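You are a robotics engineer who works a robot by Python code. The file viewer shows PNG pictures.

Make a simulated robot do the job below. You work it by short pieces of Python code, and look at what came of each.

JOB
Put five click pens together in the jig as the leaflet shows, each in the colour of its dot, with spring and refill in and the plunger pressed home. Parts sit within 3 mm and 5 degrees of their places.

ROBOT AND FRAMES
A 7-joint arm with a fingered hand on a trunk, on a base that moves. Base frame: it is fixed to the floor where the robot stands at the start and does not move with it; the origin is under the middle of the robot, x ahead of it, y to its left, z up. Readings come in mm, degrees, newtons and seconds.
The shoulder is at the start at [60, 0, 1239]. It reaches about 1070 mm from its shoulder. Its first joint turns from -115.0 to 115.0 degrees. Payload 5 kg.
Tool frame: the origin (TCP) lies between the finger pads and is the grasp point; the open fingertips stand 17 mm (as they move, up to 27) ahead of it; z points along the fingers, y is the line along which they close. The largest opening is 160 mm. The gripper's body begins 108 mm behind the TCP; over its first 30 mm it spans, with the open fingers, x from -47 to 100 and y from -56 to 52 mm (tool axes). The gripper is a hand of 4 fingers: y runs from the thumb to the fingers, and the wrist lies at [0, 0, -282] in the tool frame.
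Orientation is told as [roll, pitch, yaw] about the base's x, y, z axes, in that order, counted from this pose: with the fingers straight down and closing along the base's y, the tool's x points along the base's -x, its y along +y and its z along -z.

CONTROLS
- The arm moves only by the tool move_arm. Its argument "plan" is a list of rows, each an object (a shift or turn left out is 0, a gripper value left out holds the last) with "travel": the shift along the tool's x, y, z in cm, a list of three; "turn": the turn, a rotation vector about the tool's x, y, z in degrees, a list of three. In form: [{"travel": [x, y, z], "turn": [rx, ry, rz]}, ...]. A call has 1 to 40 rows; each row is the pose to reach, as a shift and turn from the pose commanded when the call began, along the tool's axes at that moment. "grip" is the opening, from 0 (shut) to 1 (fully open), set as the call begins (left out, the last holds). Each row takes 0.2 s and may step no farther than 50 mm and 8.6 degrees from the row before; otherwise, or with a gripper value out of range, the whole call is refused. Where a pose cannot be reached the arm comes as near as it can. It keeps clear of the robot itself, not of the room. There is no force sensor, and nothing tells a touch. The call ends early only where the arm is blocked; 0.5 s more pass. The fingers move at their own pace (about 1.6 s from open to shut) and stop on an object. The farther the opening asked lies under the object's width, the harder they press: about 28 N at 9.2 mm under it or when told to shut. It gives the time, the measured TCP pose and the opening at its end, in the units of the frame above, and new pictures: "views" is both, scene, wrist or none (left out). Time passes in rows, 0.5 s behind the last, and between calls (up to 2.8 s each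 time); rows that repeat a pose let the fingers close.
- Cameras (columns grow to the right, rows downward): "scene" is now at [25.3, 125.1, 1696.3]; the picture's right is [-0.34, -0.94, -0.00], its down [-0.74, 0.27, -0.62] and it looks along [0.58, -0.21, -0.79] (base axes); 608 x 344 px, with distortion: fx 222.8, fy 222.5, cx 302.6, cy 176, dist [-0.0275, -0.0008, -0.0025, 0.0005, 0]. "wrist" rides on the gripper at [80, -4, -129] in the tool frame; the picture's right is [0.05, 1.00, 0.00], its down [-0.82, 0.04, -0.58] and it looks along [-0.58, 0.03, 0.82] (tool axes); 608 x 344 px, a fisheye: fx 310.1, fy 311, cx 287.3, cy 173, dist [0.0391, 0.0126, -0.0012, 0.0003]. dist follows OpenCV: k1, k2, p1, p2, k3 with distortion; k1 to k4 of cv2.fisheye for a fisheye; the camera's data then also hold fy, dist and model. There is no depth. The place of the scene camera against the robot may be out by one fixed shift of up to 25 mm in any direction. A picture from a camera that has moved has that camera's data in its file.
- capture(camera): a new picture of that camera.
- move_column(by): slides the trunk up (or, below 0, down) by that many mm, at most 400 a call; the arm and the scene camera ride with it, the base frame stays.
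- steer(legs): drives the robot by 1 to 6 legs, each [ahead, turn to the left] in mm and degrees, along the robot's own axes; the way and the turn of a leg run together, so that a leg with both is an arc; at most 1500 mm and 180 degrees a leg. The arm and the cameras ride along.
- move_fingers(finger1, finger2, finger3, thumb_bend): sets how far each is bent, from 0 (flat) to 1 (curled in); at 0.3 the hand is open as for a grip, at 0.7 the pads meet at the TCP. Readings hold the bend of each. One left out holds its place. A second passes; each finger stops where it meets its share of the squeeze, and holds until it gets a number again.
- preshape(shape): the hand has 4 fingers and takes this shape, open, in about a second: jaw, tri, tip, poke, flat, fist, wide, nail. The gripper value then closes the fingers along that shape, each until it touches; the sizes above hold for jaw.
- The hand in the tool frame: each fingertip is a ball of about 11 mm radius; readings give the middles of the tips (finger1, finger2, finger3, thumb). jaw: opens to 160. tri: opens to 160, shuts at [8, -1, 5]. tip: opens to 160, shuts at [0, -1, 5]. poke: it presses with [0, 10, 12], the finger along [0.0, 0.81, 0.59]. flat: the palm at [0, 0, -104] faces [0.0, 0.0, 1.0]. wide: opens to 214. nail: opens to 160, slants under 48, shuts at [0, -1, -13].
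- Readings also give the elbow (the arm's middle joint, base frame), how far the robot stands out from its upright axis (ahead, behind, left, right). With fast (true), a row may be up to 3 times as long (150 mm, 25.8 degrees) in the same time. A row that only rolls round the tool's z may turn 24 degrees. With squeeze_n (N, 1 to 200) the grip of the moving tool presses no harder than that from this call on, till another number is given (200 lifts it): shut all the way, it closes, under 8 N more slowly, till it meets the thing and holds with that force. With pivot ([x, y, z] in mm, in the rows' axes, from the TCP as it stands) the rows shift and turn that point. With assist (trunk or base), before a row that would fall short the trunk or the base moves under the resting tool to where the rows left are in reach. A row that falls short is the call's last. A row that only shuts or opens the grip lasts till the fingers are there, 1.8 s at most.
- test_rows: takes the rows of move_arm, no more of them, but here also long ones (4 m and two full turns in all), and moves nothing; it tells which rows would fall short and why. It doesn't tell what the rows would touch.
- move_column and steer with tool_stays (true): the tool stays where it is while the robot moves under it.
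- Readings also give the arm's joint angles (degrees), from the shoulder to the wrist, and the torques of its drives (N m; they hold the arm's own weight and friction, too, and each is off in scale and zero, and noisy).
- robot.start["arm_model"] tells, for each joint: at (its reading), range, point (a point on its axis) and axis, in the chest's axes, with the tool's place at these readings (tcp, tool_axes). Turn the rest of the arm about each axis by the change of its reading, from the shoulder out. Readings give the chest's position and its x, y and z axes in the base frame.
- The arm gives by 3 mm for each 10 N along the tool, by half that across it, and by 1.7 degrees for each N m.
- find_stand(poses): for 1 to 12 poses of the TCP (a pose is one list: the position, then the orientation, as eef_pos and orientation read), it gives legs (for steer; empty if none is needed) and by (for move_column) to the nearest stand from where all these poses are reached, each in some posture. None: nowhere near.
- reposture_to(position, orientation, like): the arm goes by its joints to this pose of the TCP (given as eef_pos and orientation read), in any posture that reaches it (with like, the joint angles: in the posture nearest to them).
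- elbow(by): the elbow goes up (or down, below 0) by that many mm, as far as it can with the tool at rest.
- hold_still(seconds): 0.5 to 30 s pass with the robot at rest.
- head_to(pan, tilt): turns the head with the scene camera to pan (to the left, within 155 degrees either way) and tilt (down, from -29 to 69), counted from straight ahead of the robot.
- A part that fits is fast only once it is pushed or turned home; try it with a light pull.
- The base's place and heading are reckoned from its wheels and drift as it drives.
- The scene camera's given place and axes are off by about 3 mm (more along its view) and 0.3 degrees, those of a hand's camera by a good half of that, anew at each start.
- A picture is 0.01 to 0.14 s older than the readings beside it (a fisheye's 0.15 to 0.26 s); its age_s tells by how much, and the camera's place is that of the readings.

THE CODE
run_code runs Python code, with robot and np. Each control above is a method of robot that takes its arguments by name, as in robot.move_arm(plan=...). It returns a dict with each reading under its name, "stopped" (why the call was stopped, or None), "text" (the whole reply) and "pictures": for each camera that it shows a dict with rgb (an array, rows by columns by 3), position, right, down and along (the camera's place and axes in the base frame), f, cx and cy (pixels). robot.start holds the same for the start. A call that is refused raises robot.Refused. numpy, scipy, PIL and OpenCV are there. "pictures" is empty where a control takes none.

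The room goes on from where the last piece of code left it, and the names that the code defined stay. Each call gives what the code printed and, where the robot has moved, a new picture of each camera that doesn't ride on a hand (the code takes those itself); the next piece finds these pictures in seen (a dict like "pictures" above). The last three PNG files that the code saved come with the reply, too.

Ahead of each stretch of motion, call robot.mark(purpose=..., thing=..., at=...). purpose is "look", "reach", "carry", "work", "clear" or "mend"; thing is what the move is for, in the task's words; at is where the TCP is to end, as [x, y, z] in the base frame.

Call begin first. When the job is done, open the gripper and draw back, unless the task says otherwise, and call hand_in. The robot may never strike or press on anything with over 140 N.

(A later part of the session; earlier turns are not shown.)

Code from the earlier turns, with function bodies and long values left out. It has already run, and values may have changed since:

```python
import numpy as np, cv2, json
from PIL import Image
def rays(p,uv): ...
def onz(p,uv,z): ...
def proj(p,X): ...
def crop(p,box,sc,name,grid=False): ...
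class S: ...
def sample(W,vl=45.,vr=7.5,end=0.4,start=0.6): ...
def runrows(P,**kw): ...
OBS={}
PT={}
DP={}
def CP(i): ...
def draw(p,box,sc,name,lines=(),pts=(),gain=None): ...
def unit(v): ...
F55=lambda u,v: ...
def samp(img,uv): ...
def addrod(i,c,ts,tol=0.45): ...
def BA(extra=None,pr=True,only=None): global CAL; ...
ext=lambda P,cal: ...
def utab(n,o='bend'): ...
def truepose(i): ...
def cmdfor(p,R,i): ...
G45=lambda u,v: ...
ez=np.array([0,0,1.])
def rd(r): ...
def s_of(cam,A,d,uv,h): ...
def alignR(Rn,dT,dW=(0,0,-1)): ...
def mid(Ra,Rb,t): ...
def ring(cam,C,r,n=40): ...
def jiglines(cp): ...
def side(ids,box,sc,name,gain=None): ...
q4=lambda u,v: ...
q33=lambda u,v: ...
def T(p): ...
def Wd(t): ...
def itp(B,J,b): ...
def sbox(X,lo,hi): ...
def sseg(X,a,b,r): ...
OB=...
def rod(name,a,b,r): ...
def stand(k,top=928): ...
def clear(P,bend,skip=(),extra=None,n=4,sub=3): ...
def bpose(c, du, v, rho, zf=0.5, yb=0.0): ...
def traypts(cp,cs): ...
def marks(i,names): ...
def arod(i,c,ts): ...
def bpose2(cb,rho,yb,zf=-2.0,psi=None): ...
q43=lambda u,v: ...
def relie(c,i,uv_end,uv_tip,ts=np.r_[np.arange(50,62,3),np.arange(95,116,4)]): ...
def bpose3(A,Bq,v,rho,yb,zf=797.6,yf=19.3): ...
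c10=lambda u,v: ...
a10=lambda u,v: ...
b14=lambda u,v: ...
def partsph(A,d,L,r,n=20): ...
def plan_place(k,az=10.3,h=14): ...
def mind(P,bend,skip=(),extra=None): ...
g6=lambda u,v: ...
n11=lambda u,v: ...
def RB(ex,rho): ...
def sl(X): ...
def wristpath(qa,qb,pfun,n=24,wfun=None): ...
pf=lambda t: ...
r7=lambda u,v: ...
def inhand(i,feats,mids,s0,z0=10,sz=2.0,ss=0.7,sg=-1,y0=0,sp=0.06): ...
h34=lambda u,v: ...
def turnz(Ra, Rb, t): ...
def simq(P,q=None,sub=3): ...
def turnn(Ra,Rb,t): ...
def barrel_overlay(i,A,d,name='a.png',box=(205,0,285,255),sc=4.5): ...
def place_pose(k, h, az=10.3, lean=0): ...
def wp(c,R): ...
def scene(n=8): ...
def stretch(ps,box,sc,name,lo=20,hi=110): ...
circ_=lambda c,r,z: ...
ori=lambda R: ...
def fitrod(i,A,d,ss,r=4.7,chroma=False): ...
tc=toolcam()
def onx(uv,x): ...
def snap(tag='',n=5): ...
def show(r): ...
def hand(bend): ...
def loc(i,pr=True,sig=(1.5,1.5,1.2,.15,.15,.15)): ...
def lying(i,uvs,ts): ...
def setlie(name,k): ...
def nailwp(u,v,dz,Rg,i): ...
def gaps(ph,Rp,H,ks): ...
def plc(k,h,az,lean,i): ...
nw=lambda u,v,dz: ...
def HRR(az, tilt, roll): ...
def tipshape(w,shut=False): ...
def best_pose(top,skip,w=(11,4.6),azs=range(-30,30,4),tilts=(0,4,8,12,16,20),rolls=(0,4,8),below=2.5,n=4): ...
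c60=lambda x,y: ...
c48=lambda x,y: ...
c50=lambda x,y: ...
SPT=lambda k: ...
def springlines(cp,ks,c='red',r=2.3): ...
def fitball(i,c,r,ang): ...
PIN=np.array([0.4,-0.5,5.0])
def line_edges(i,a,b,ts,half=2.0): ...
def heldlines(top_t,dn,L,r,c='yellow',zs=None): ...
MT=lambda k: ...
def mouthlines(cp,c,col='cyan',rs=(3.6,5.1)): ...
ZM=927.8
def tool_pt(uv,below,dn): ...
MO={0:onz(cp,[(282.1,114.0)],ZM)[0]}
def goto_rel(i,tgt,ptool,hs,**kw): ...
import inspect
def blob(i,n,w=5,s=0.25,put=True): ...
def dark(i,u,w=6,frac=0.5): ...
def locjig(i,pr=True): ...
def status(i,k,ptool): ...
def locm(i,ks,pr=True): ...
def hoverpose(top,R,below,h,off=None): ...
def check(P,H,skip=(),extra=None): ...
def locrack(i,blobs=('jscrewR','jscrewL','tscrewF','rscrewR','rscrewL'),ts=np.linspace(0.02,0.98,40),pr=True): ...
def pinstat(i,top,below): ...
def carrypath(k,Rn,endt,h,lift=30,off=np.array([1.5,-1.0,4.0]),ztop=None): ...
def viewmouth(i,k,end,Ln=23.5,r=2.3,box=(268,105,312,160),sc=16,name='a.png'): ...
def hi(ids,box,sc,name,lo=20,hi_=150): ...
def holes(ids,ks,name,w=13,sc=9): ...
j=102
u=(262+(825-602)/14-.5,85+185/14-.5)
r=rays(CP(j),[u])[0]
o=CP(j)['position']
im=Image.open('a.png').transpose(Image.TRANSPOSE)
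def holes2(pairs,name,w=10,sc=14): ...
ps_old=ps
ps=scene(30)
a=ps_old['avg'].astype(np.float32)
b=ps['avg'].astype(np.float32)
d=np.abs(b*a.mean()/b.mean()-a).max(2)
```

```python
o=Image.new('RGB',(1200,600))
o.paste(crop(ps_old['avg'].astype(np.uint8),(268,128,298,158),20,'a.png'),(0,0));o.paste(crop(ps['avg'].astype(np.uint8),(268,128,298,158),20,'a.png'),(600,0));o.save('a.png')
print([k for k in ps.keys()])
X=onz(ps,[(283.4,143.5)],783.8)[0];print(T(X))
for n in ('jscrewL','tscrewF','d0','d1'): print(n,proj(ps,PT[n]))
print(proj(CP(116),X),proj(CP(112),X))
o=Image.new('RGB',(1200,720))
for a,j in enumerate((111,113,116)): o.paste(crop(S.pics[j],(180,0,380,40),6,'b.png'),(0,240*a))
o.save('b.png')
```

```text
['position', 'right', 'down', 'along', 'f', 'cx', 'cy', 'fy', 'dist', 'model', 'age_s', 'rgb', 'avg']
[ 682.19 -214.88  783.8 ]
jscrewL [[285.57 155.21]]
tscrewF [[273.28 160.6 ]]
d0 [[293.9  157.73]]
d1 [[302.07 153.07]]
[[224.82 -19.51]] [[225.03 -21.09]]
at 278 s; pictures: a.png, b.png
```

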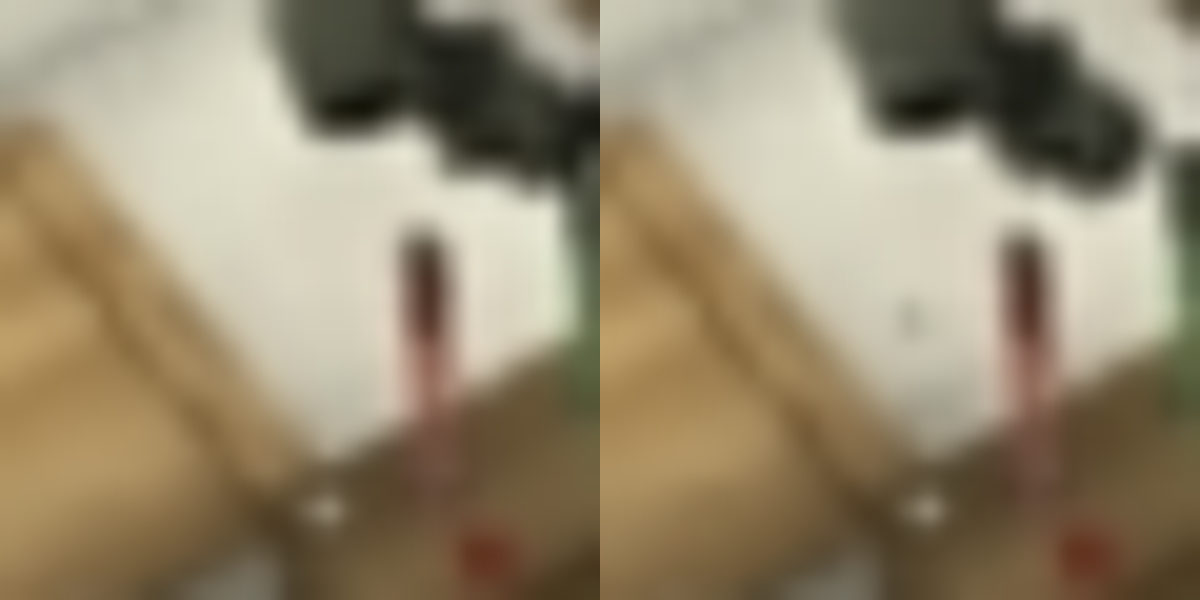

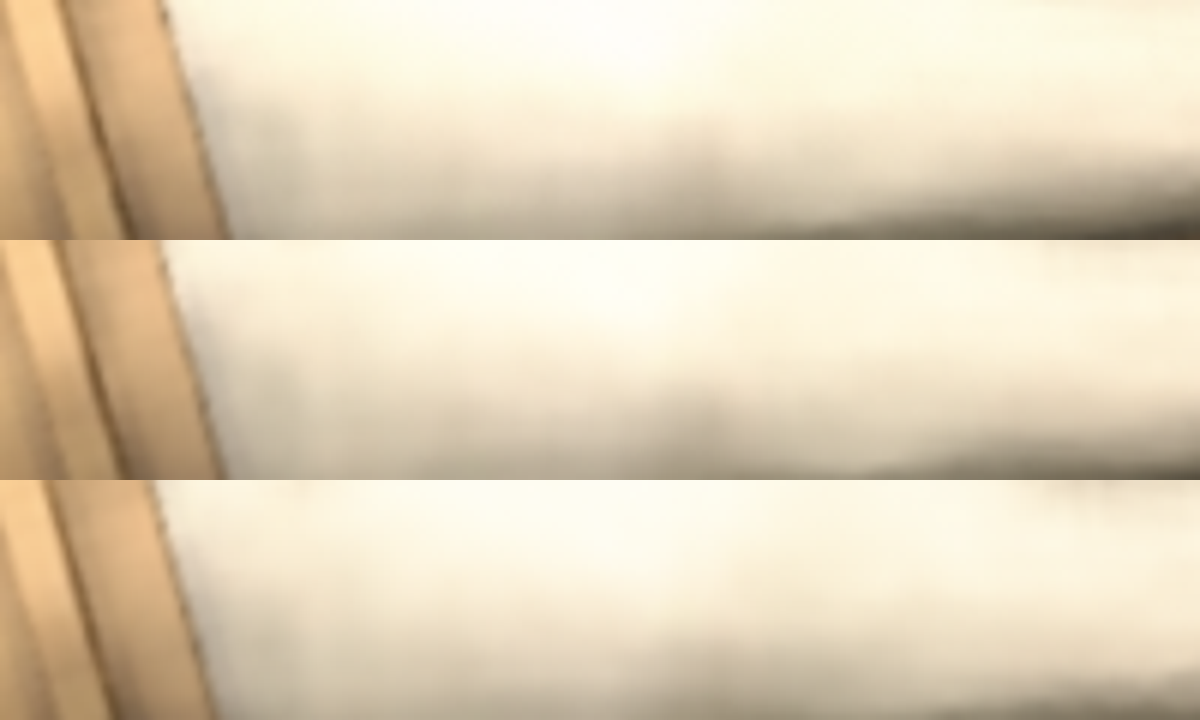

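```python
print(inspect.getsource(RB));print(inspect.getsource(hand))
for j in (55,56,57,60,62,63,69,70,72,73,83,84,86,87):
    p=S.pics[j];R=p['R'];print(j,p['tag'],T(p['eef']).round(1),'x',T(R[:,0]).round(2),'y',T(R[:,1]).round(2),'z',T(R[:,2]).round(2),p['q'])
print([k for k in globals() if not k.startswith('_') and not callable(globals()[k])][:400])
side([69,70],(200,100,400,260),3,'a.png');side([86,87],(150,60,450,344),2,'b.png')
```

```text
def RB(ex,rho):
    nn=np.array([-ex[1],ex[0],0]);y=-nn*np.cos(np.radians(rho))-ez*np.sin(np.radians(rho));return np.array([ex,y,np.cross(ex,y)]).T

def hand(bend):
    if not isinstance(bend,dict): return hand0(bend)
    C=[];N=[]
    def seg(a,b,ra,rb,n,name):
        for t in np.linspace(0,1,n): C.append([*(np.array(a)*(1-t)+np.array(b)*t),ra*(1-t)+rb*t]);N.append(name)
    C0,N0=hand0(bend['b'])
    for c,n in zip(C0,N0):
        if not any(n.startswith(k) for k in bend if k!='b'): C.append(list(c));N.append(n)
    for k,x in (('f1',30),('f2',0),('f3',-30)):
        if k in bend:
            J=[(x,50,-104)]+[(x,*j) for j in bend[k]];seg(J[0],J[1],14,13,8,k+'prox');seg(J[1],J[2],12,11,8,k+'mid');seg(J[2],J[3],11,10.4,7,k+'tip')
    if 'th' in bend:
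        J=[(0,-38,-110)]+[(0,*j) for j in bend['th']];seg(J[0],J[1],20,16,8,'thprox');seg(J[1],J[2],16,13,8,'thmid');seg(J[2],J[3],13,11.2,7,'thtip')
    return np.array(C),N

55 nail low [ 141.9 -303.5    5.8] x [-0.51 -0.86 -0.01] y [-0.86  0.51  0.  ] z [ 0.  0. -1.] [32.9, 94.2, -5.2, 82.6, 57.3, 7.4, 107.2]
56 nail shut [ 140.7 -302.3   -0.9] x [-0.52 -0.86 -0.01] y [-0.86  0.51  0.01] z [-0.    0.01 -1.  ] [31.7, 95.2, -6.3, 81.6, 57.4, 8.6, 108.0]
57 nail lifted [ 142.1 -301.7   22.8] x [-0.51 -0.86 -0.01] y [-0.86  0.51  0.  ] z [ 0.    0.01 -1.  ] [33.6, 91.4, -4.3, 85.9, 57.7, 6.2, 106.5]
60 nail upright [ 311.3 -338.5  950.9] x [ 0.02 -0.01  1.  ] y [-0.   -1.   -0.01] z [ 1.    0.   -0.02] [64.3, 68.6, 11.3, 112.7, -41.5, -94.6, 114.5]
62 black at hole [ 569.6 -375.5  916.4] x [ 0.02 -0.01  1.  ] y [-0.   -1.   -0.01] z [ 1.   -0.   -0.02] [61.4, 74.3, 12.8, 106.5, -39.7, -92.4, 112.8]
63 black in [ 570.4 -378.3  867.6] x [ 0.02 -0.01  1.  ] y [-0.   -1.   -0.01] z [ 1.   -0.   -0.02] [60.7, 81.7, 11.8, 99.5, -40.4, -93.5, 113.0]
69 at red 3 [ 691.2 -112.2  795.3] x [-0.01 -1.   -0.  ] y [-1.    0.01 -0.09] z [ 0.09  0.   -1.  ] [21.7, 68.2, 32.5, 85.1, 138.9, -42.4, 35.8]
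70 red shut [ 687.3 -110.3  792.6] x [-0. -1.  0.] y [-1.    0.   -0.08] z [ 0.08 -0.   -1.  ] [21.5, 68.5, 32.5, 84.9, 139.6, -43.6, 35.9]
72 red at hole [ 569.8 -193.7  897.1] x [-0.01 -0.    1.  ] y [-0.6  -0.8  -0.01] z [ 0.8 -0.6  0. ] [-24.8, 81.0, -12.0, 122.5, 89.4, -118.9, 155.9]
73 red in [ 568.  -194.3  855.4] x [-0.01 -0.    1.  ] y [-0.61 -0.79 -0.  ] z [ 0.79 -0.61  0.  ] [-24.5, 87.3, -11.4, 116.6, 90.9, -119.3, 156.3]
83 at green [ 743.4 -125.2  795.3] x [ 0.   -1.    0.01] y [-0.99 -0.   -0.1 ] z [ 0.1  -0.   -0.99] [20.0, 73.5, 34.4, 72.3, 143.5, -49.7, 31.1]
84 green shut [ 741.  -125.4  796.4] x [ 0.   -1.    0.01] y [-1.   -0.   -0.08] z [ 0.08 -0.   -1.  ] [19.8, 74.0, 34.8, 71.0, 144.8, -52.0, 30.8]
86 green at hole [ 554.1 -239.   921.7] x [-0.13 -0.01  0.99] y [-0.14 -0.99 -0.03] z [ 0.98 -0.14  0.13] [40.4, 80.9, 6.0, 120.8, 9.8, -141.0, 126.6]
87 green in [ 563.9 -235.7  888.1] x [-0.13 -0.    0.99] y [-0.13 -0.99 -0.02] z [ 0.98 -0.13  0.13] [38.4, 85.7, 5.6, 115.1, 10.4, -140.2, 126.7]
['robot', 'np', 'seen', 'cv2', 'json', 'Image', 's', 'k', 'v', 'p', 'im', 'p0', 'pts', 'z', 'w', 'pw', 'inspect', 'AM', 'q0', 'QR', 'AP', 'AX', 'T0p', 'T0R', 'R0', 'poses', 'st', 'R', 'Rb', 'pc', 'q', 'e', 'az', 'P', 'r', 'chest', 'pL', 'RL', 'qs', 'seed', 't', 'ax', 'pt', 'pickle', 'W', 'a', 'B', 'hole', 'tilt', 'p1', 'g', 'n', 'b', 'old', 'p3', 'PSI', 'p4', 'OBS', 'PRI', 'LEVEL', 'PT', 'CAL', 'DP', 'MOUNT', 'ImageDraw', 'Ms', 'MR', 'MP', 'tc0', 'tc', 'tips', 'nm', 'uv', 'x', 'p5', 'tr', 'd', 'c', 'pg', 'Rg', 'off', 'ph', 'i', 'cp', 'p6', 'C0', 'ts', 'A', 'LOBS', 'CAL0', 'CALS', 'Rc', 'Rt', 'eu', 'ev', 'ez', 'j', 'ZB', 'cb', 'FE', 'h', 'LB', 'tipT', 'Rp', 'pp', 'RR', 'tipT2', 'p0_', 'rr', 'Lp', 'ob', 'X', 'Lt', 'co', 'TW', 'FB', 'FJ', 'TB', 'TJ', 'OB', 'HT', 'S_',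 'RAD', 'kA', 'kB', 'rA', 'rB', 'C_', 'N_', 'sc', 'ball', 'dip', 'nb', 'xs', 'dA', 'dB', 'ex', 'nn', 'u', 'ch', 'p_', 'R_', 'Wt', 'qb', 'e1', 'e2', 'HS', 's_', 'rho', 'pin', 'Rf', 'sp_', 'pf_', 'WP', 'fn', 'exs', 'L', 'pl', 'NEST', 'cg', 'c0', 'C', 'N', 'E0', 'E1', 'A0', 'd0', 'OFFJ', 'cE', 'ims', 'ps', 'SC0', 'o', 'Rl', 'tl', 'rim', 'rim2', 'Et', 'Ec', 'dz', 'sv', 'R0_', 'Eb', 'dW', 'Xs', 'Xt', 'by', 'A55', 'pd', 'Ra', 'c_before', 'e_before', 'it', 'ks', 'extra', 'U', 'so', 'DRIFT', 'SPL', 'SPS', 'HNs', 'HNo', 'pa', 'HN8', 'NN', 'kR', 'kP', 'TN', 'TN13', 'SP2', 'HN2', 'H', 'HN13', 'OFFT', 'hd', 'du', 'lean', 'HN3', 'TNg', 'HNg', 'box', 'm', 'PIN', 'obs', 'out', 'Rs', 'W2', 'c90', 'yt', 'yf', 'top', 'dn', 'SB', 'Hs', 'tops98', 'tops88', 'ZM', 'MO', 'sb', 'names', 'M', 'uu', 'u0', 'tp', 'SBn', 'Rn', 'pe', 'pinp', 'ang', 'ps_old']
at 278 s; pictures: a.png, b.png
```

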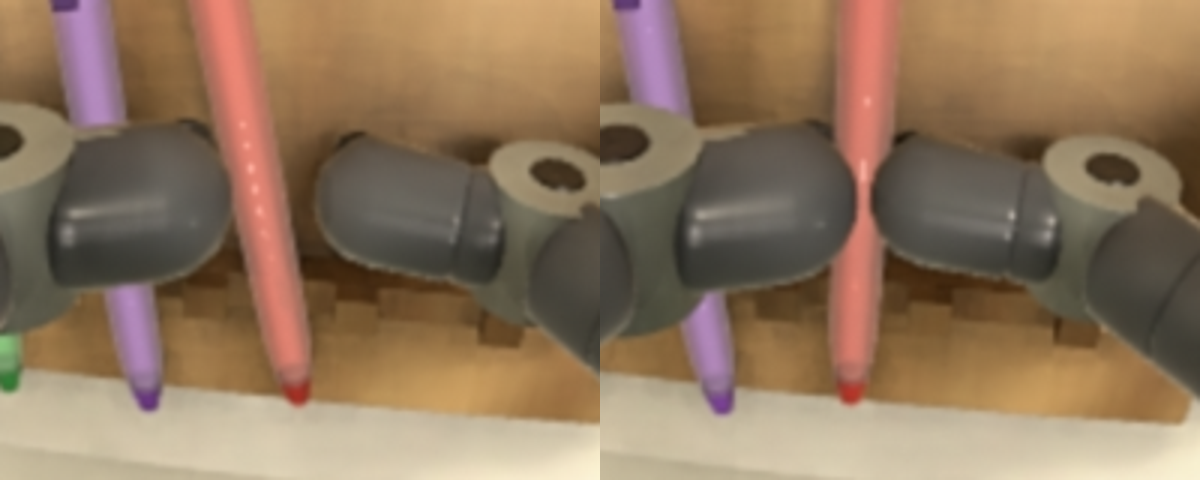

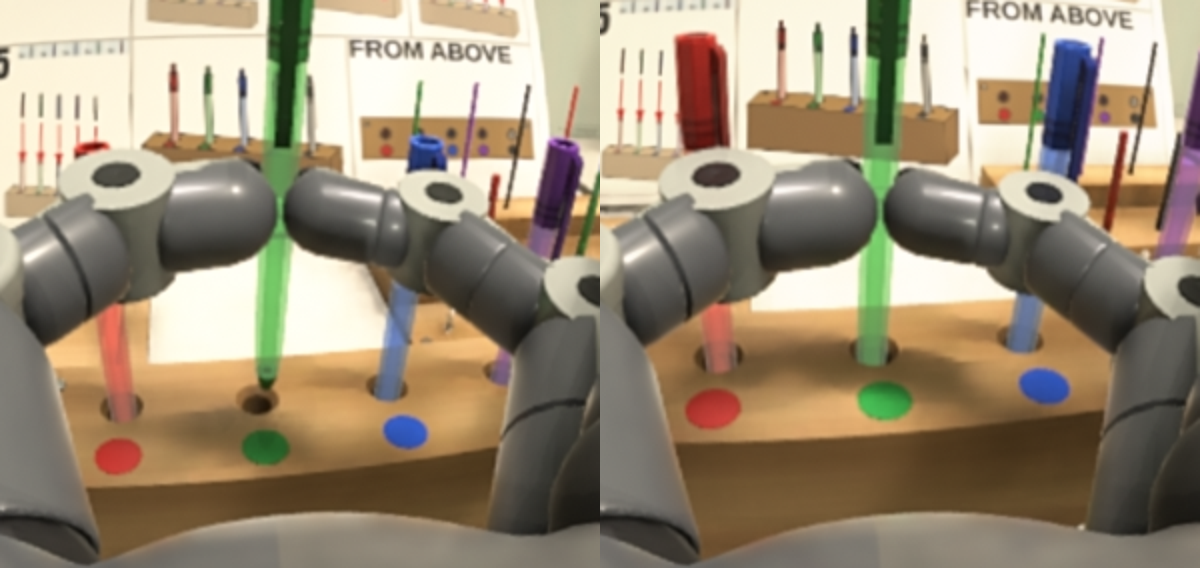

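```python
MO[1]=onz(CP(116),[(290.3,149.8)],ZM)[0]
for k in (2,3,4):
    for tl in (0,4,8,12):
        print(k,tl,best_pose(T(SPT(k)),('sp%d'%k,)+tuple('sp%d'%j for j in range(k)),azs=range(-60,41,4),tilts=(tl,),rolls=(-4.4,),below=3,n=3))
```

```text
2 0 [((4.4, 'sp3', 'f2tip'), -12, 0, -4.4), ((3.3, 'pl1', 'thmid'), -16, 0, -4.4), ((3.0, 'sp3', 'f2tip'), -8, 0, -4.4)]
2 4 [((5.8, 'pl0', 'thprox'), -16, 4, -4.4), ((4.8, 'sp3', 'f2tip'), -12, 4, -4.4), ((3.4, 'sp3', 'f2tip'), -8, 4, -4.4)]
2 8 [((6.6, 'sp3', 'f2tip'), -16, 8, -4.4), ((5.2, 'pl0', 'thprox'), -20, 8, -4.4), ((5.1, 'sp3', 'f2tip'), -12, 8, -4.4)]
2 12 [((6.9, 'sp3', 'f2tip'), -16, 12, -4.4), ((6.2, 'rack2', 'thtip'), -20, 12, -4.4), ((5.4, 'sp3', 'f2tip'), -12, 12, -4.4)]
3 0 [((5.0, 'sp4', 'f2tip'), 36, 0, -4.4), ((4.6, 'sp4', 'f2tip'), -12, 0, -4.4), ((3.6, 'sp4', 'f2tip'), 32, 0, -4.4)]
3 4 [((5.8, 'pl1', 'thprox'), -16, 4, -4.4), ((5.0, 'sp4', 'f2tip'), -12, 4, -4.4), ((4.6, 'sp4', 'f2tip'), 36, 4, -4.4)]
3 8 [((6.8, 'sp4', 'f2tip'), -16, 8, -4.4), ((5.3, 'sp4', 'f2tip'), -12, 8, -4.4), ((5.2, 'pl1', 'thprox'), -20, 8, -4.4)]
3 12 [((7.1, 'sp4', 'f2tip'), -16, 12, -4.4), ((6.2, 'rack2', 'thtip'), -20, 12, -4.4), ((5.6, 'sp4', 'f2tip'), -12, 12, -4.4)]
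4 0 [((-2.9, 'pl4', 'thmid'), -60, 0, -4.4), ((-3.1, 'pl3', 'thmid'), -56, 0, -4.4), ((-3.8, 'next', 'f1tip'), -20, 0, -4.4)]
4 4 [((-1.7, 'next', 'f1tip'), -24, 4, -4.4), ((-1.7, 'next', 'f1tip'), -20, 4, -4.4), ((-1.7, 'next', 'f1tip'), -16, 4, -4.4)]
4 8 [((0.3, 'next', 'f1tip'), -24, 8, -4.4), ((0.3, 'next', 'f1tip'), -20, 8, -4.4), ((0.3, 'next', 'f1tip'), -16, 8, -4.4)]
4 12 [((2.3, 'next', 'f1tip'), -24, 12, -4.4), ((2.3, 'next', 'f1tip'), -20, 12, -4.4), ((1.5, 'pl3', 'thmid'), -28, 12, -4.4)]
at 278 s; pictures: none, as the robot has not moved
```

```python
OFFR=truepose(103)[0]-S.pics[103]['cmd'][0];print(OFFR)
Rs=HRR(-14,4,-4.4);ph=hoverpose(SPT(2),Rs,3,14,OFFR)
def torack(ph,Rs,z1=962):
    a=T(S.p);b=T(ph)
    return [(S.p+ez*16,S.R),(Wd([a[0]*.62+b[0]*.38,a[1]*.62+b[1]*.38,z1]),mid(S.R,Rs,.45)),(Wd([b[0]-6,b[1]+(a[1]-b[1])*.08,925]),Rs),(ph+ez*45,Rs),(ph,Rs)]
P=sample(torack(ph,Rs),vl=40,end=0.3);check(P,tipshape(10))
assert mind(P[1:],tipshape(10),skip=('sp2','bar1'))>4
robot.mark(purpose='reach',thing='spring for the blue pen',at=(ph-ez*14).tolist())
runrows(P);rd(robot.hold_still(seconds=0.5));snap('hover sp2');i=S.i
DP[i]=DP[103].copy()
draw(S.pics[i],(0,0,608,344),2,'a.png',lines=springlines(CP(i),[2,3,4]),pts=[(proj(CP(i),PT[n]),'blue') for n in ['rscrewL','rscrewR','jscrewL','jscrewR','tscrewF','tscrewB','h2','h3','h4','rackFL','rackFR']]+[(proj(CP(i),Wd([668,-215,784])),'red')])
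```

```text
[ 0.44 -0.48  4.94]
q range [ 41.  43.  34.  63. -64.  46.  87.] [ 46.  74.  41. 109. -62.  65. 111.] max step [1.6 5.1 1.6 8.3 2.1 4.7 5.6]
10 rows; nearest: [(5.8, 'sp2', 'f2tip', 9), (7.2, 'pl1', 'thmid', 9), (9.3, 'pl0', 'thprox', 9), (9.8, 'bar1', 'thtip', 0)]
every row is in reach
t 280.8 stop None T [ 657.9 -421.7  824. ] w 9.8 q [40.4, 74.7, 33.8, 61.9, -63.5, 60.3, 87.8] chest 1237.7
   err [1.8 0.4 2. ] [0.39 0.31 0.41]
t 281.3 stop None T [ 657.9 -421.8  824. ] w 9.8 q [40.5, 74.6, 33.8, 62.1, -63.5, 60.2, 87.9] chest 1237.7
   err [1.8 0.3 2. ] [0.37 0.21 0.31]
   tips [[31.1, 122.3, -11.4], [0.2, 15.6, 7.0], [-30.3, 122.2, -12.3], [-0.6, -18.3, 4.4]] [0.03, 0.67, 0.03, 0.68] tq [0.36, -32.48, 6.13, -8.28, -0.31, -0.24, 0.14]
pic 117 hover sp2
at 281 s; pictures: scene, a.png
```

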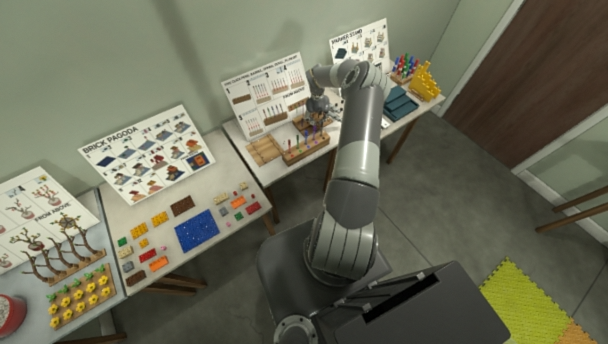

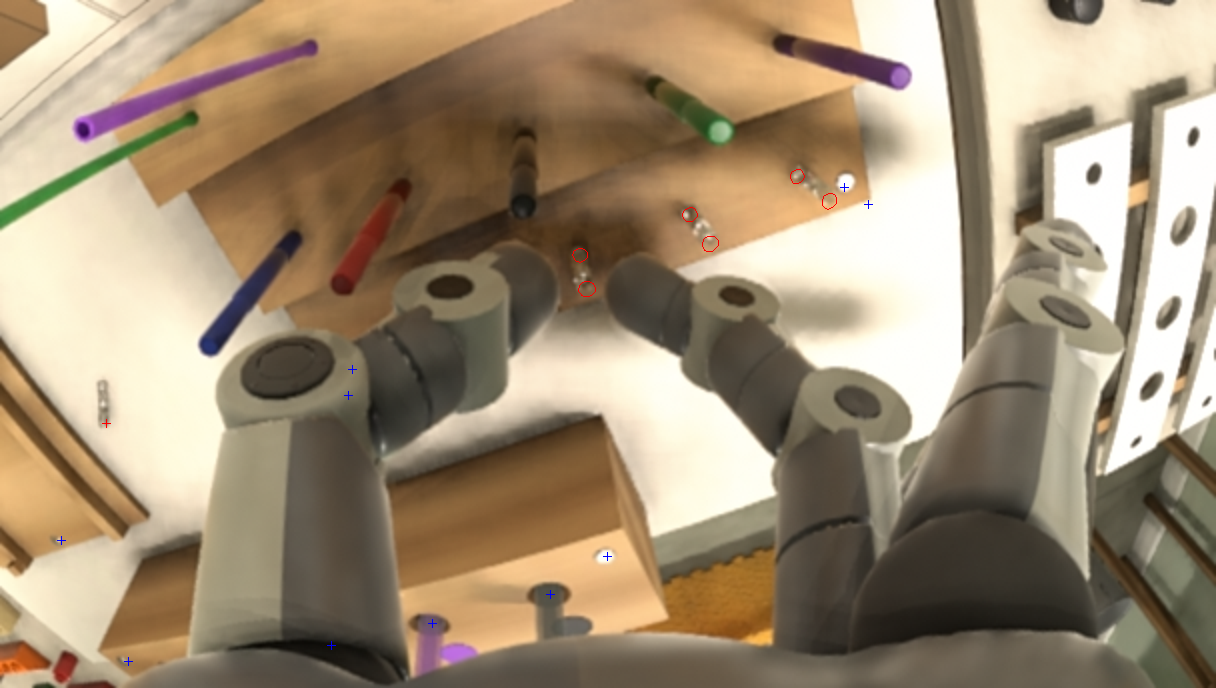

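```python
i=117;DP[i]=np.array([1.,0.5,1.,0,0,0])
OBS[(i,'rscrewR')]=(422.5,90.3,0.5);loc(i,False)
e=locrack(i,blobs=('jscrewR','tscrewF','rscrewR'),ts=np.linspace(0.5,0.98,30));print(len(e))
pinstat(i,SPT(2),3)
a=draw(S.pics[i],(262,105,322,165),10,'a.png',lines=springlines(CP(i),[2])+[(proj(CP(i),np.linspace(PT['rackFL'],PT['rackFR'],30)),'cyan')],gain=0.7)
b=draw(S.pics[i],(32,180,72,220),15,'a.png',gain=1.3)
o=Image.new('RGB',(1200,600));o.paste(a,(0,0));o.paste(b,(600,0));o.save('a.png')
```

```text
loc 117 [ 1.82  0.03  0.19 -0.01 -0.01 -0.71] sd [0.34 0.47 0.56] res {'rscrewR': [-0.8, -0.0], 'jscrewR': [1.7, 0.7], 'tscrewF': [-0.7, -3.2]}
20
pinch above wanted 12.5 needed shift tool [-3.11  2.04 -0.06]
at 281 s; pictures: a.png
```

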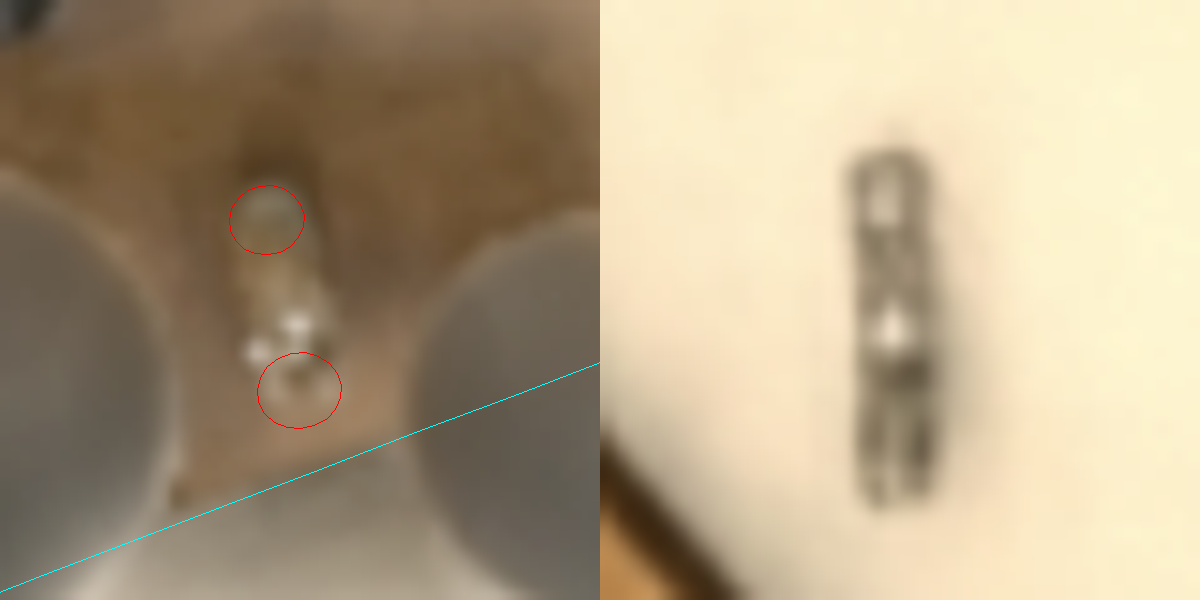

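```python
i=117;OBS.pop((i,'tscrewF'));DP[i]=np.array([1.,0.5,1.,0,0,0]);loc(i,False)
e=locrack(i,blobs=('jscrewR','rscrewR'),ts=np.linspace(0.5,0.98,30));pinstat(i,SPT(2),3)
FS=onz(CP(i),[(50.6,189.8),(51.3,212.8)],783.8);print('fallen',T(FS),np.linalg.norm(FS[0]-FS[1]))
top=onz(CP(i),[(291.2,142.3)],811)[0];bot=onz(CP(i),[(288.4,126.3)],787.5)[0];print(T(top)-T(SPT(2)),T(bot)-T(SPT(2)))
top=(top*2+SPT(2))/3
P=goto_rel(i,top-ez*3,PIN,[7,2,0])
runrows(P);rd(robot.hold_still(seconds=0.5));snap('at sp2');i=S.i;e=locrack(i,blobs=('jscrewR','rscrewR'),ts=np.linspace(0.5,0.98,30));pinstat(i,top,3)
dn=Rs.T@(-ez)
draw(S.pics[i],(262,110,322,170),14,'a.png',lines=springlines(CP(i),[2])+heldlines(PIN-dn*3,dn,23.5,2.3),gain=0.7)
```

```text
loc 117 [ 0.7   0.28 -0.12  0.04  0.    0.04] sd [0.35 0.28 0.49] res {'rscrewR': [-0.1, 0.1], 'jscrewR': [0.1, 0.2]}
pinch above wanted 12.2 needed shift tool [-1.99  1.99  0.01]
fallen [[ 683.09 -232.68  783.8 ]
 [ 665.52 -214.57  783.8 ]] 25.243817566431648
[-0.08  0.27  0.  ] [ -0.79   0.25 -23.5 ]
t 282.1 stop None T [ 653.7 -421.9  812.4] w 9.8 q [40.6, 75.6, 33.3, 62.0, -63.4, 58.9, 88.3] chest 1237.7
   err [0.2 0.8 2.5] [0.37 0.21 0.31]
t 282.6 stop None T [ 653.7 -422.2  812.3] w 9.8 q [40.6, 75.6, 33.3, 62.0, -63.4, 58.9, 88.3] chest 1237.7
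   err [0.3 0.5 2.4] [0.37 0.21 0.31]
   tips [[31.1, 122.3, -11.4], [0.2, 15.6, 7.0], [-30.3, 122.2, -12.3], [-0.6, -18.3, 4.4]] [0.03, 0.67, 0.03, 0.68] tq [0.68, -31.3, 5.21, -8.69, -0.34, -0.22, 0.11]
pic 118 at sp2
loc 118 [ 2.04 -0.03  0.78  0.01  0.01  0.05] sd [0.35 0.26 0.46] res {'jscrewR': [-0.1, 0.1], 'rscrewR': [-0.1, -1.1]}
pinch above wanted 0.1 needed shift tool [ 0.34 -0.71 -0.03]
at 283 s; pictures: scene, a.png
```

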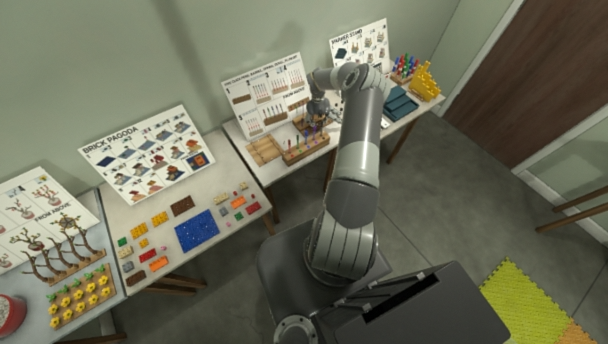

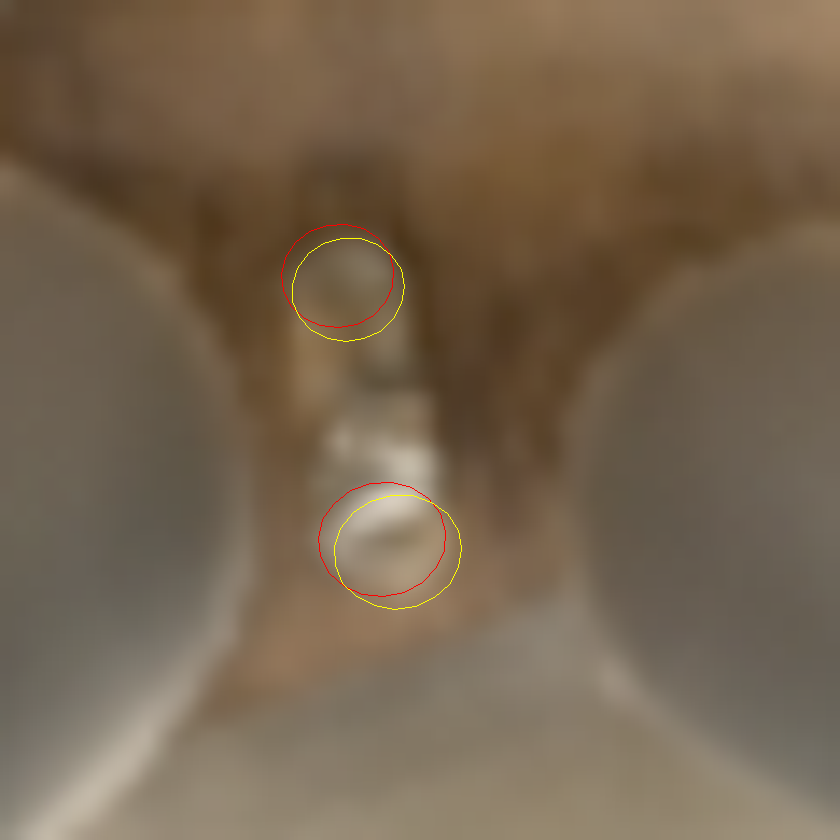

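```python
r=runrows([(S.p,S.R)],grip=2.5/160,squeeze_n=4);rd(robot.hold_still(seconds=0.5));snap('sp2 shut');i=S.i;DP[i]=DP[i-1].copy()
side([118,119],(268,115,312,165),13,'a.png',gain=0.7)
```

```text
t 283.5 stop None T [ 653.5 -421.9  812.2] w 0.1 q [40.6, 75.6, 33.3, 62.0, -63.4, 58.9, 88.3] chest 1237.7
   err [0.  0.7 2.3] [0.37 0.21 0.31]
t 284.0 stop None T [ 653.5 -421.9  812.2] w 0.9 q [40.6, 75.6, 33.3, 62.0, -63.4, 58.9, 88.3] chest 1237.7
   err [0.  0.7 2.3] [0.37 0.21 0.31]
   tips [[30.3, 116.4, -7.2], [-0.2, 11.4, 6.3], [-29.5, 115.9, -7.8], [-0.2, -13.0, 3.7]] [0.09, 0.7, 0.1, 0.7] tq [1.14, -32.33, 6.37, -8.85, -0.41, -0.6, 0.14]
pic 119 sp2 shut
at 284 s; pictures: scene, a.png
```

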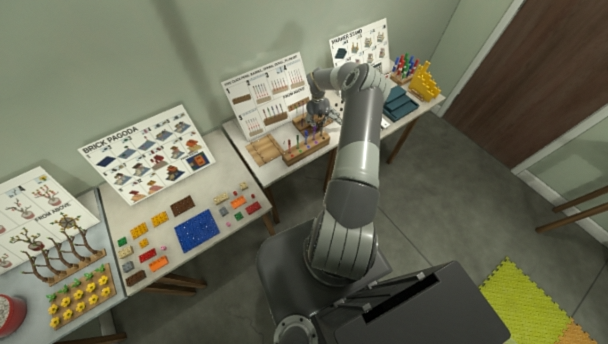

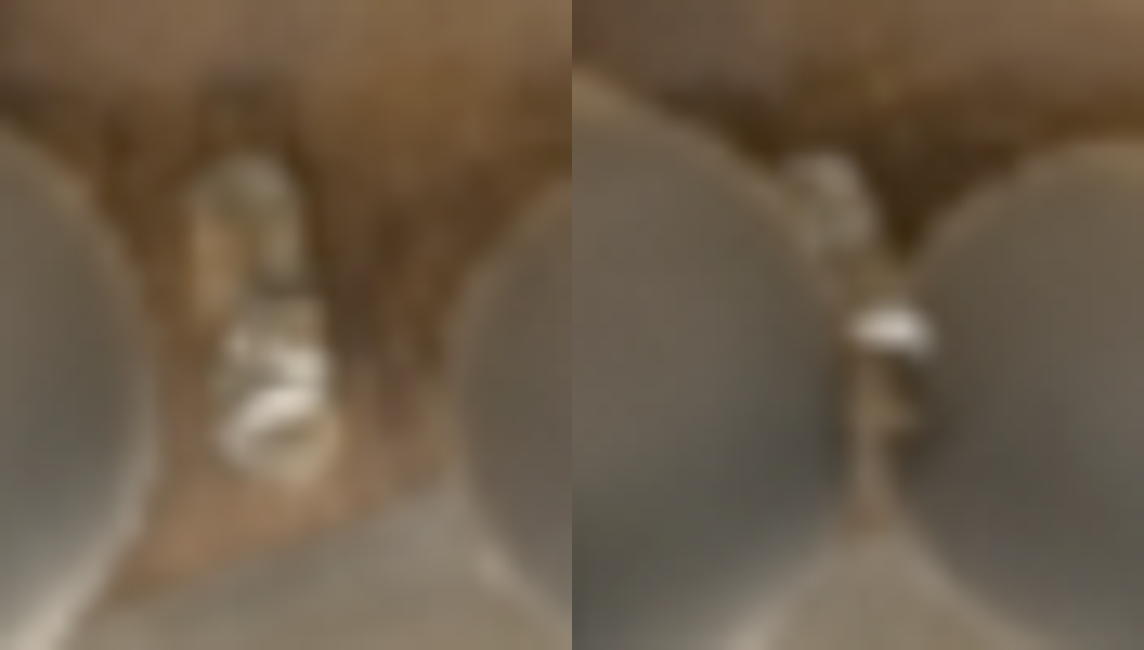

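```python
PIN=np.array([0.0,0.5,5.0]);print(proj(tc,PIN),proj(tc,PIN-dn*4))
robot.mark(purpose='mend',thing='spring for the blue pen',at=S.p.tolist())
r=runrows([(S.p,S.R)],grip=9/160,squeeze_n=30);rd(robot.hold_still(seconds=0.5));snap('sp2 reopened');i=S.i;e=locrack(i,blobs=('jscrewR','rscrewR'),ts=np.linspace(0.5,0.98,30));pinstat(i,top,4)
a=draw(S.pics[i],(268,115,312,165),13,'a.png',lines=springlines(CP(i),[2])+heldlines(PIN-dn*4,dn,23.5,2.3),gain=0.7);b=draw(S.pics[i],(268,115,312,165),13,'a.png',gain=0.7)
o=Image.new('RGB',(a.width*2,a.height));o.paste(a,(0,0));o.paste(b,(a.width,0));o.save('a.png')
```

```text
[[291.38 147.09]] [[292.1  150.68]]
t 285.3 stop None T [ 653.9 -422.1  812.4] w 8.0 q [40.6, 75.6, 33.3, 62.0, -63.4, 58.9, 88.3] chest 1237.7
   err [0.4 0.6 2.5] [0.27 0.23 0.31]
t 285.8 stop None T [ 653.8 -422.1  812.3] w 8.0 q [40.6, 75.6, 33.3, 62.0, -63.4, 58.9, 88.3] chest 1237.7
   err [0.3 0.6 2.4] [0.37 0.21 0.41]
   tips [[30.0, 125.0, -15.2], [-0.8, 14.6, 6.3], [-30.0, 124.3, -14.8], [0.5, -17.3, 4.0]] [0.01, 0.68, 0.01, 0.68] tq [0.98, -31.37, 6.05, -9.22, -0.27, -0.37, 0.1]
pic 120 sp2 reopened
loc 120 [ 2.1  -0.12  0.64  0.02  0.01  0.06] sd [0.35 0.26 0.46] res {'jscrewR': [-0.0, 0.1], 'rscrewR': [-0.2, -0.8]}
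pinch above wanted 1.0 needed shift tool [ 0.69 -1.69 -0.07]
at 286 s; pictures: scene, a.png
```

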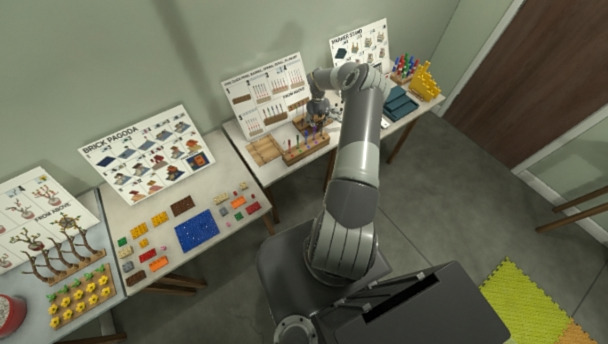

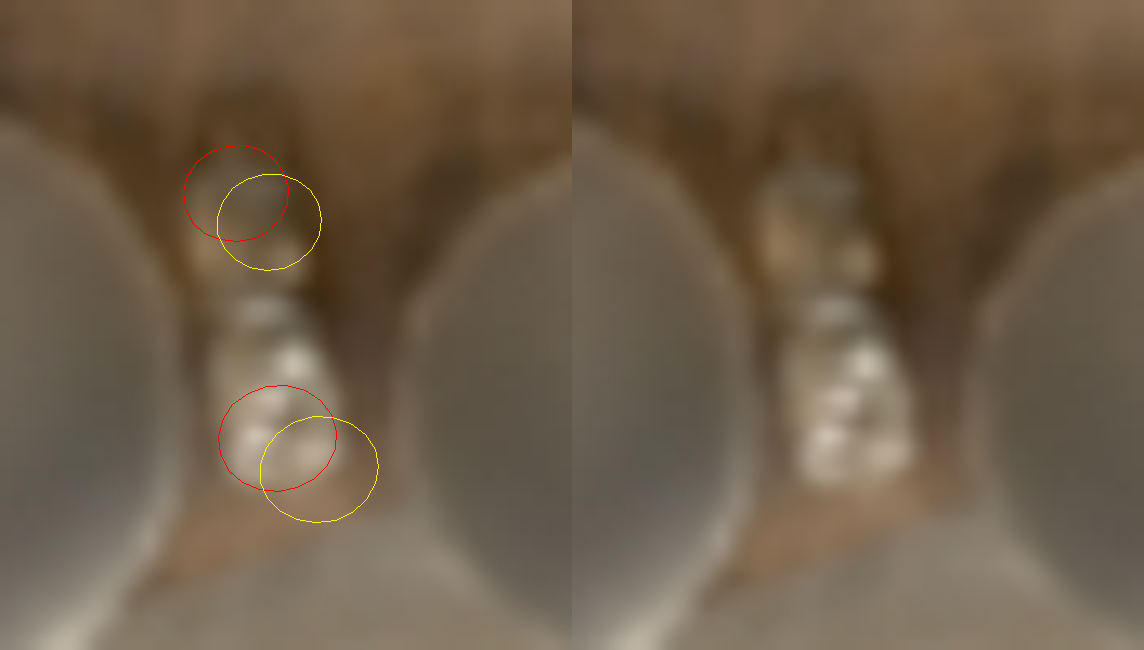

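```python
PIN=np.array([-0.6,-0.1,5.0])
d=S.R@np.array([1.7,-1.2,0])*[1,1,0]-ez*1.0
runrows([(S.p+d,S.R)]);robot.hold_still(seconds=0.5);snap('at sp2 b');i=S.i;e=locrack(i,blobs=('jscrewR','rscrewR'),ts=np.linspace(0.5,0.98,30));pinstat(i,top,4)
def viewpin(i,lines,box=(268,115,312,165),sc=13,name='a.png'):
    a=draw(S.pics[i],box,sc,name,lines=lines,gain=0.7);b=draw(S.pics[i],box,sc,name,gain=0.7)
    o=Image.new('RGB',(a.width*2,a.height));o.paste(a,(0,0));o.paste(b,(a.width,0));o.save(name)
viewpin(i,springlines(CP(i),[2])+heldlines(PIN-dn*4,dn,23.5,2.3))
```

```text
t 286.3 stop None T [ 654.9 -423.1  811.6] w 8.0 q [40.4, 75.8, 33.3, 61.6, -63.4, 59.1, 88.1] chest 1237.7
   err [-0.3 -1.   2.7] [0.27 0.23 0.31]
pic 121 at sp2 b
loc 121 [1.56 1.17 1.78 0.   0.02 0.03] sd [0.35 0.26 0.47] res {'jscrewR': [-0.1, 0.2], 'rscrewR': [-0.0, -0.5]}
pinch above wanted 0.4 needed shift tool [ 0.29 -0.48 -0.02]
at 287 s; pictures: scene, a.png
```

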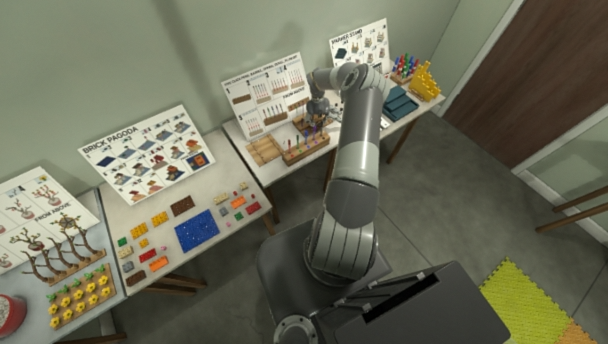

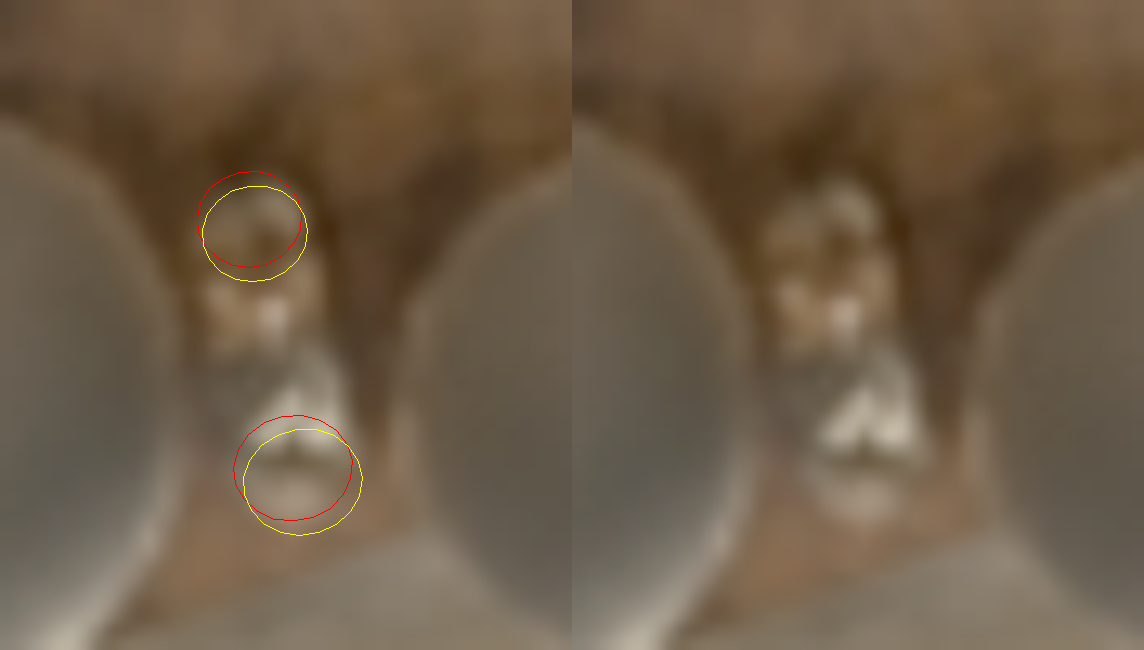

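```python
robot.mark(purpose='reach',thing='spring for the blue pen',at=S.p.tolist())
r=runrows([(S.p,S.R)],grip=2.5/160,squeeze_n=4);rd(robot.hold_still(seconds=0.5));snap('sp2 shut b');i=S.i;DP[i]=DP[i-1].copy()
viewpin(i,heldlines(PIN-dn*4,dn,23.5,2.3))
```

```text
t 287.9 stop None T [ 654.7 -422.9  811.5] w 1.1 q [40.4, 75.8, 33.3, 61.6, -63.4, 59.1, 88.1] chest 1237.7
   err [-0.5 -0.8  2.6] [0.37 0.21 0.31]
t 288.4 stop None T [ 654.8 -422.8  811.5] w 0.0 q [40.4, 75.8, 33.3, 61.6, -63.4, 59.1, 88.1] chest 1237.7
   err [-0.5 -0.7  2.6] [0.37 0.21 0.41]
   tips [[29.4, 108.0, -2.7], [-0.3, 10.2, 5.3], [-30.0, 106.0, -1.2], [-0.1, -11.5, 4.2]] [0.16, 0.7, 0.16, 0.7] tq [1.04, -32.62, 6.74, -8.89, -0.25, -0.23, 0.13]
pic 122 sp2 shut b
at 288 s; pictures: scene, a.png
```

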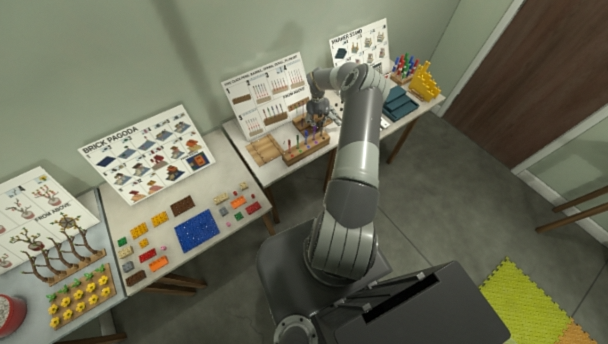

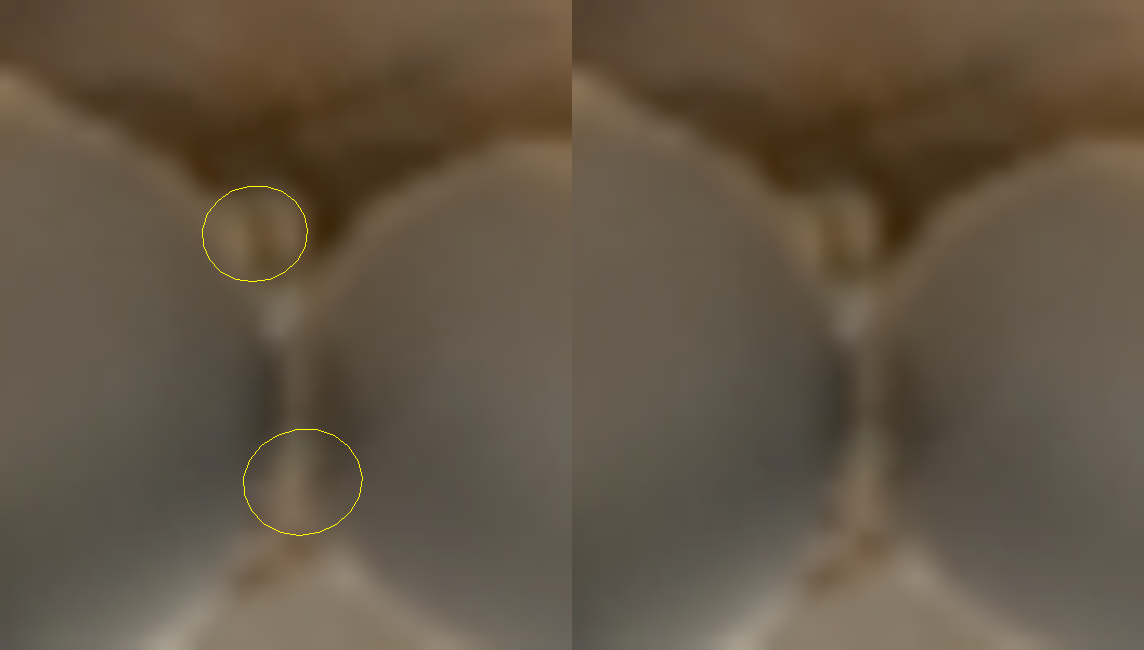

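```python
OB.pop('sp2',None)
pt,Rt=truepose(122);SB=tool_pt((287.1,132.4),19.8,dn);print(SB)
def carry(k,Rn,endt,h,first=(5,14),lift=30,off=np.array([-1.5,-0.5,2.0]),ztop=None,vl=40):
    W,pe=carrypath(k,Rn,endt,h,lift=lift,off=off,ztop=ztop)
    P=[(S.p+ez*f,S.R) for f in first];p0=S.p.copy();S.p=P[-1][0]
    try: P+=sample(W[1:],vl=vl,start=0.5,end=0.25)
    finally: S.p=p0
    return P,pe
P,pe=carry(2,HRR(-12,4,-4.4),SB,7)
ex=np.c_[np.linspace(SB-dn*23,SB,6),np.full(6,2.3)]
check(P,tipshape(3,True),extra=ex);print([T(p).round() for p,R in P])
assert mind(P[2:],tipshape(3,True),skip=('bar2',),extra=ex)>4
robot.mark(purpose='carry',thing='spring into the blue barrel',at=(pe-ez*15).tolist())
runrows(P);rd(robot.hold_still(seconds=0.5));snap('spring over blue');i=S.i;DP[i]=np.array([1.8,0.3,1.3,0,0,0.]);locjig(i,False);locm(i,(3,));sb=status(i,2,SB)
viewmouth(i,2,SB,sc=14)
crop(S.pics[i],(0,0,608,344),2,'b.png')
```

```text
[-2.02 -1.62 24.69]
q range [ 41.  45.  33.  62. -63.  52.  87.] [ 47.  75.  41. 103. -60.  65. 106.] max step [1.5 5.  1.4 8.1 0.7 3.4 4.7]
11 rows; nearest: [(-1.6, 'rack1', 'part', 0), (4.1, 'bar2', 'part', 10), (4.4, 'table', 'part', 0), (6.1, 'sp3', 'f2tip', 0)]
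every row is in reach
[array([ 655., -422.,  814.]), array([ 655., -422.,  823.]), array([ 655., -422.,  847.]), array([ 654., -416.,  883.]), array([ 652., -405.,  920.]), array([ 643., -384.,  950.]), array([ 625., -357.,  970.]), array([ 603., -327.,  974.]), array([ 583., -303.,  972.]), array([ 572., -287.,  968.]), array([ 569., -283.,  958.])]
t 291.1 stop None T [ 567.  -283.9  961.2] w 0.0 q [47.3, 45.7, 40.5, 102.9, -61.4, 52.6, 106.8] chest 1237.9
   err [-1.6 -1.4  3.6] [0.13 0.06 0.  ]
t 291.6 stop None T [ 567.  -283.9  961.2] w 0.0 q [47.3, 45.7, 40.5, 102.8, -61.3, 52.7, 106.6] chest 1237.9
   err [-1.6 -1.4  3.6] [ 0.3  -0.07  0.01]
   tips [[30.4, 105.1, -0.9], [0.0, 11.1, 7.0], [-30.0, 105.7, -1.5], [-0.1, -11.5, 4.2]] [0.18, 0.7, 0.19, 0.7] tq [0.64, -23.13, 6.46, -8.2, -0.26, -0.16, 0.05]
pic 123 spring over blue
loc 123 [ 1.79 -0.97  2.8   0.21 -0.08 -0.09] sd [0.26 0.26 0.34] res {'jscrewL': [0.1, 0.4], 'jscrewR': [-0.0, 0.2], 'tscrewF': [-3.6, -7.6], 'd0': [0.5, 0.2], 'd4': [0.1, -0.1], 'm3': [-0.1, -0.2]}
end above mouth 9.7 needed shift tool [-2.35 -0.26 -0.18]
at 292 s; pictures: scene, a.png, b.png
```

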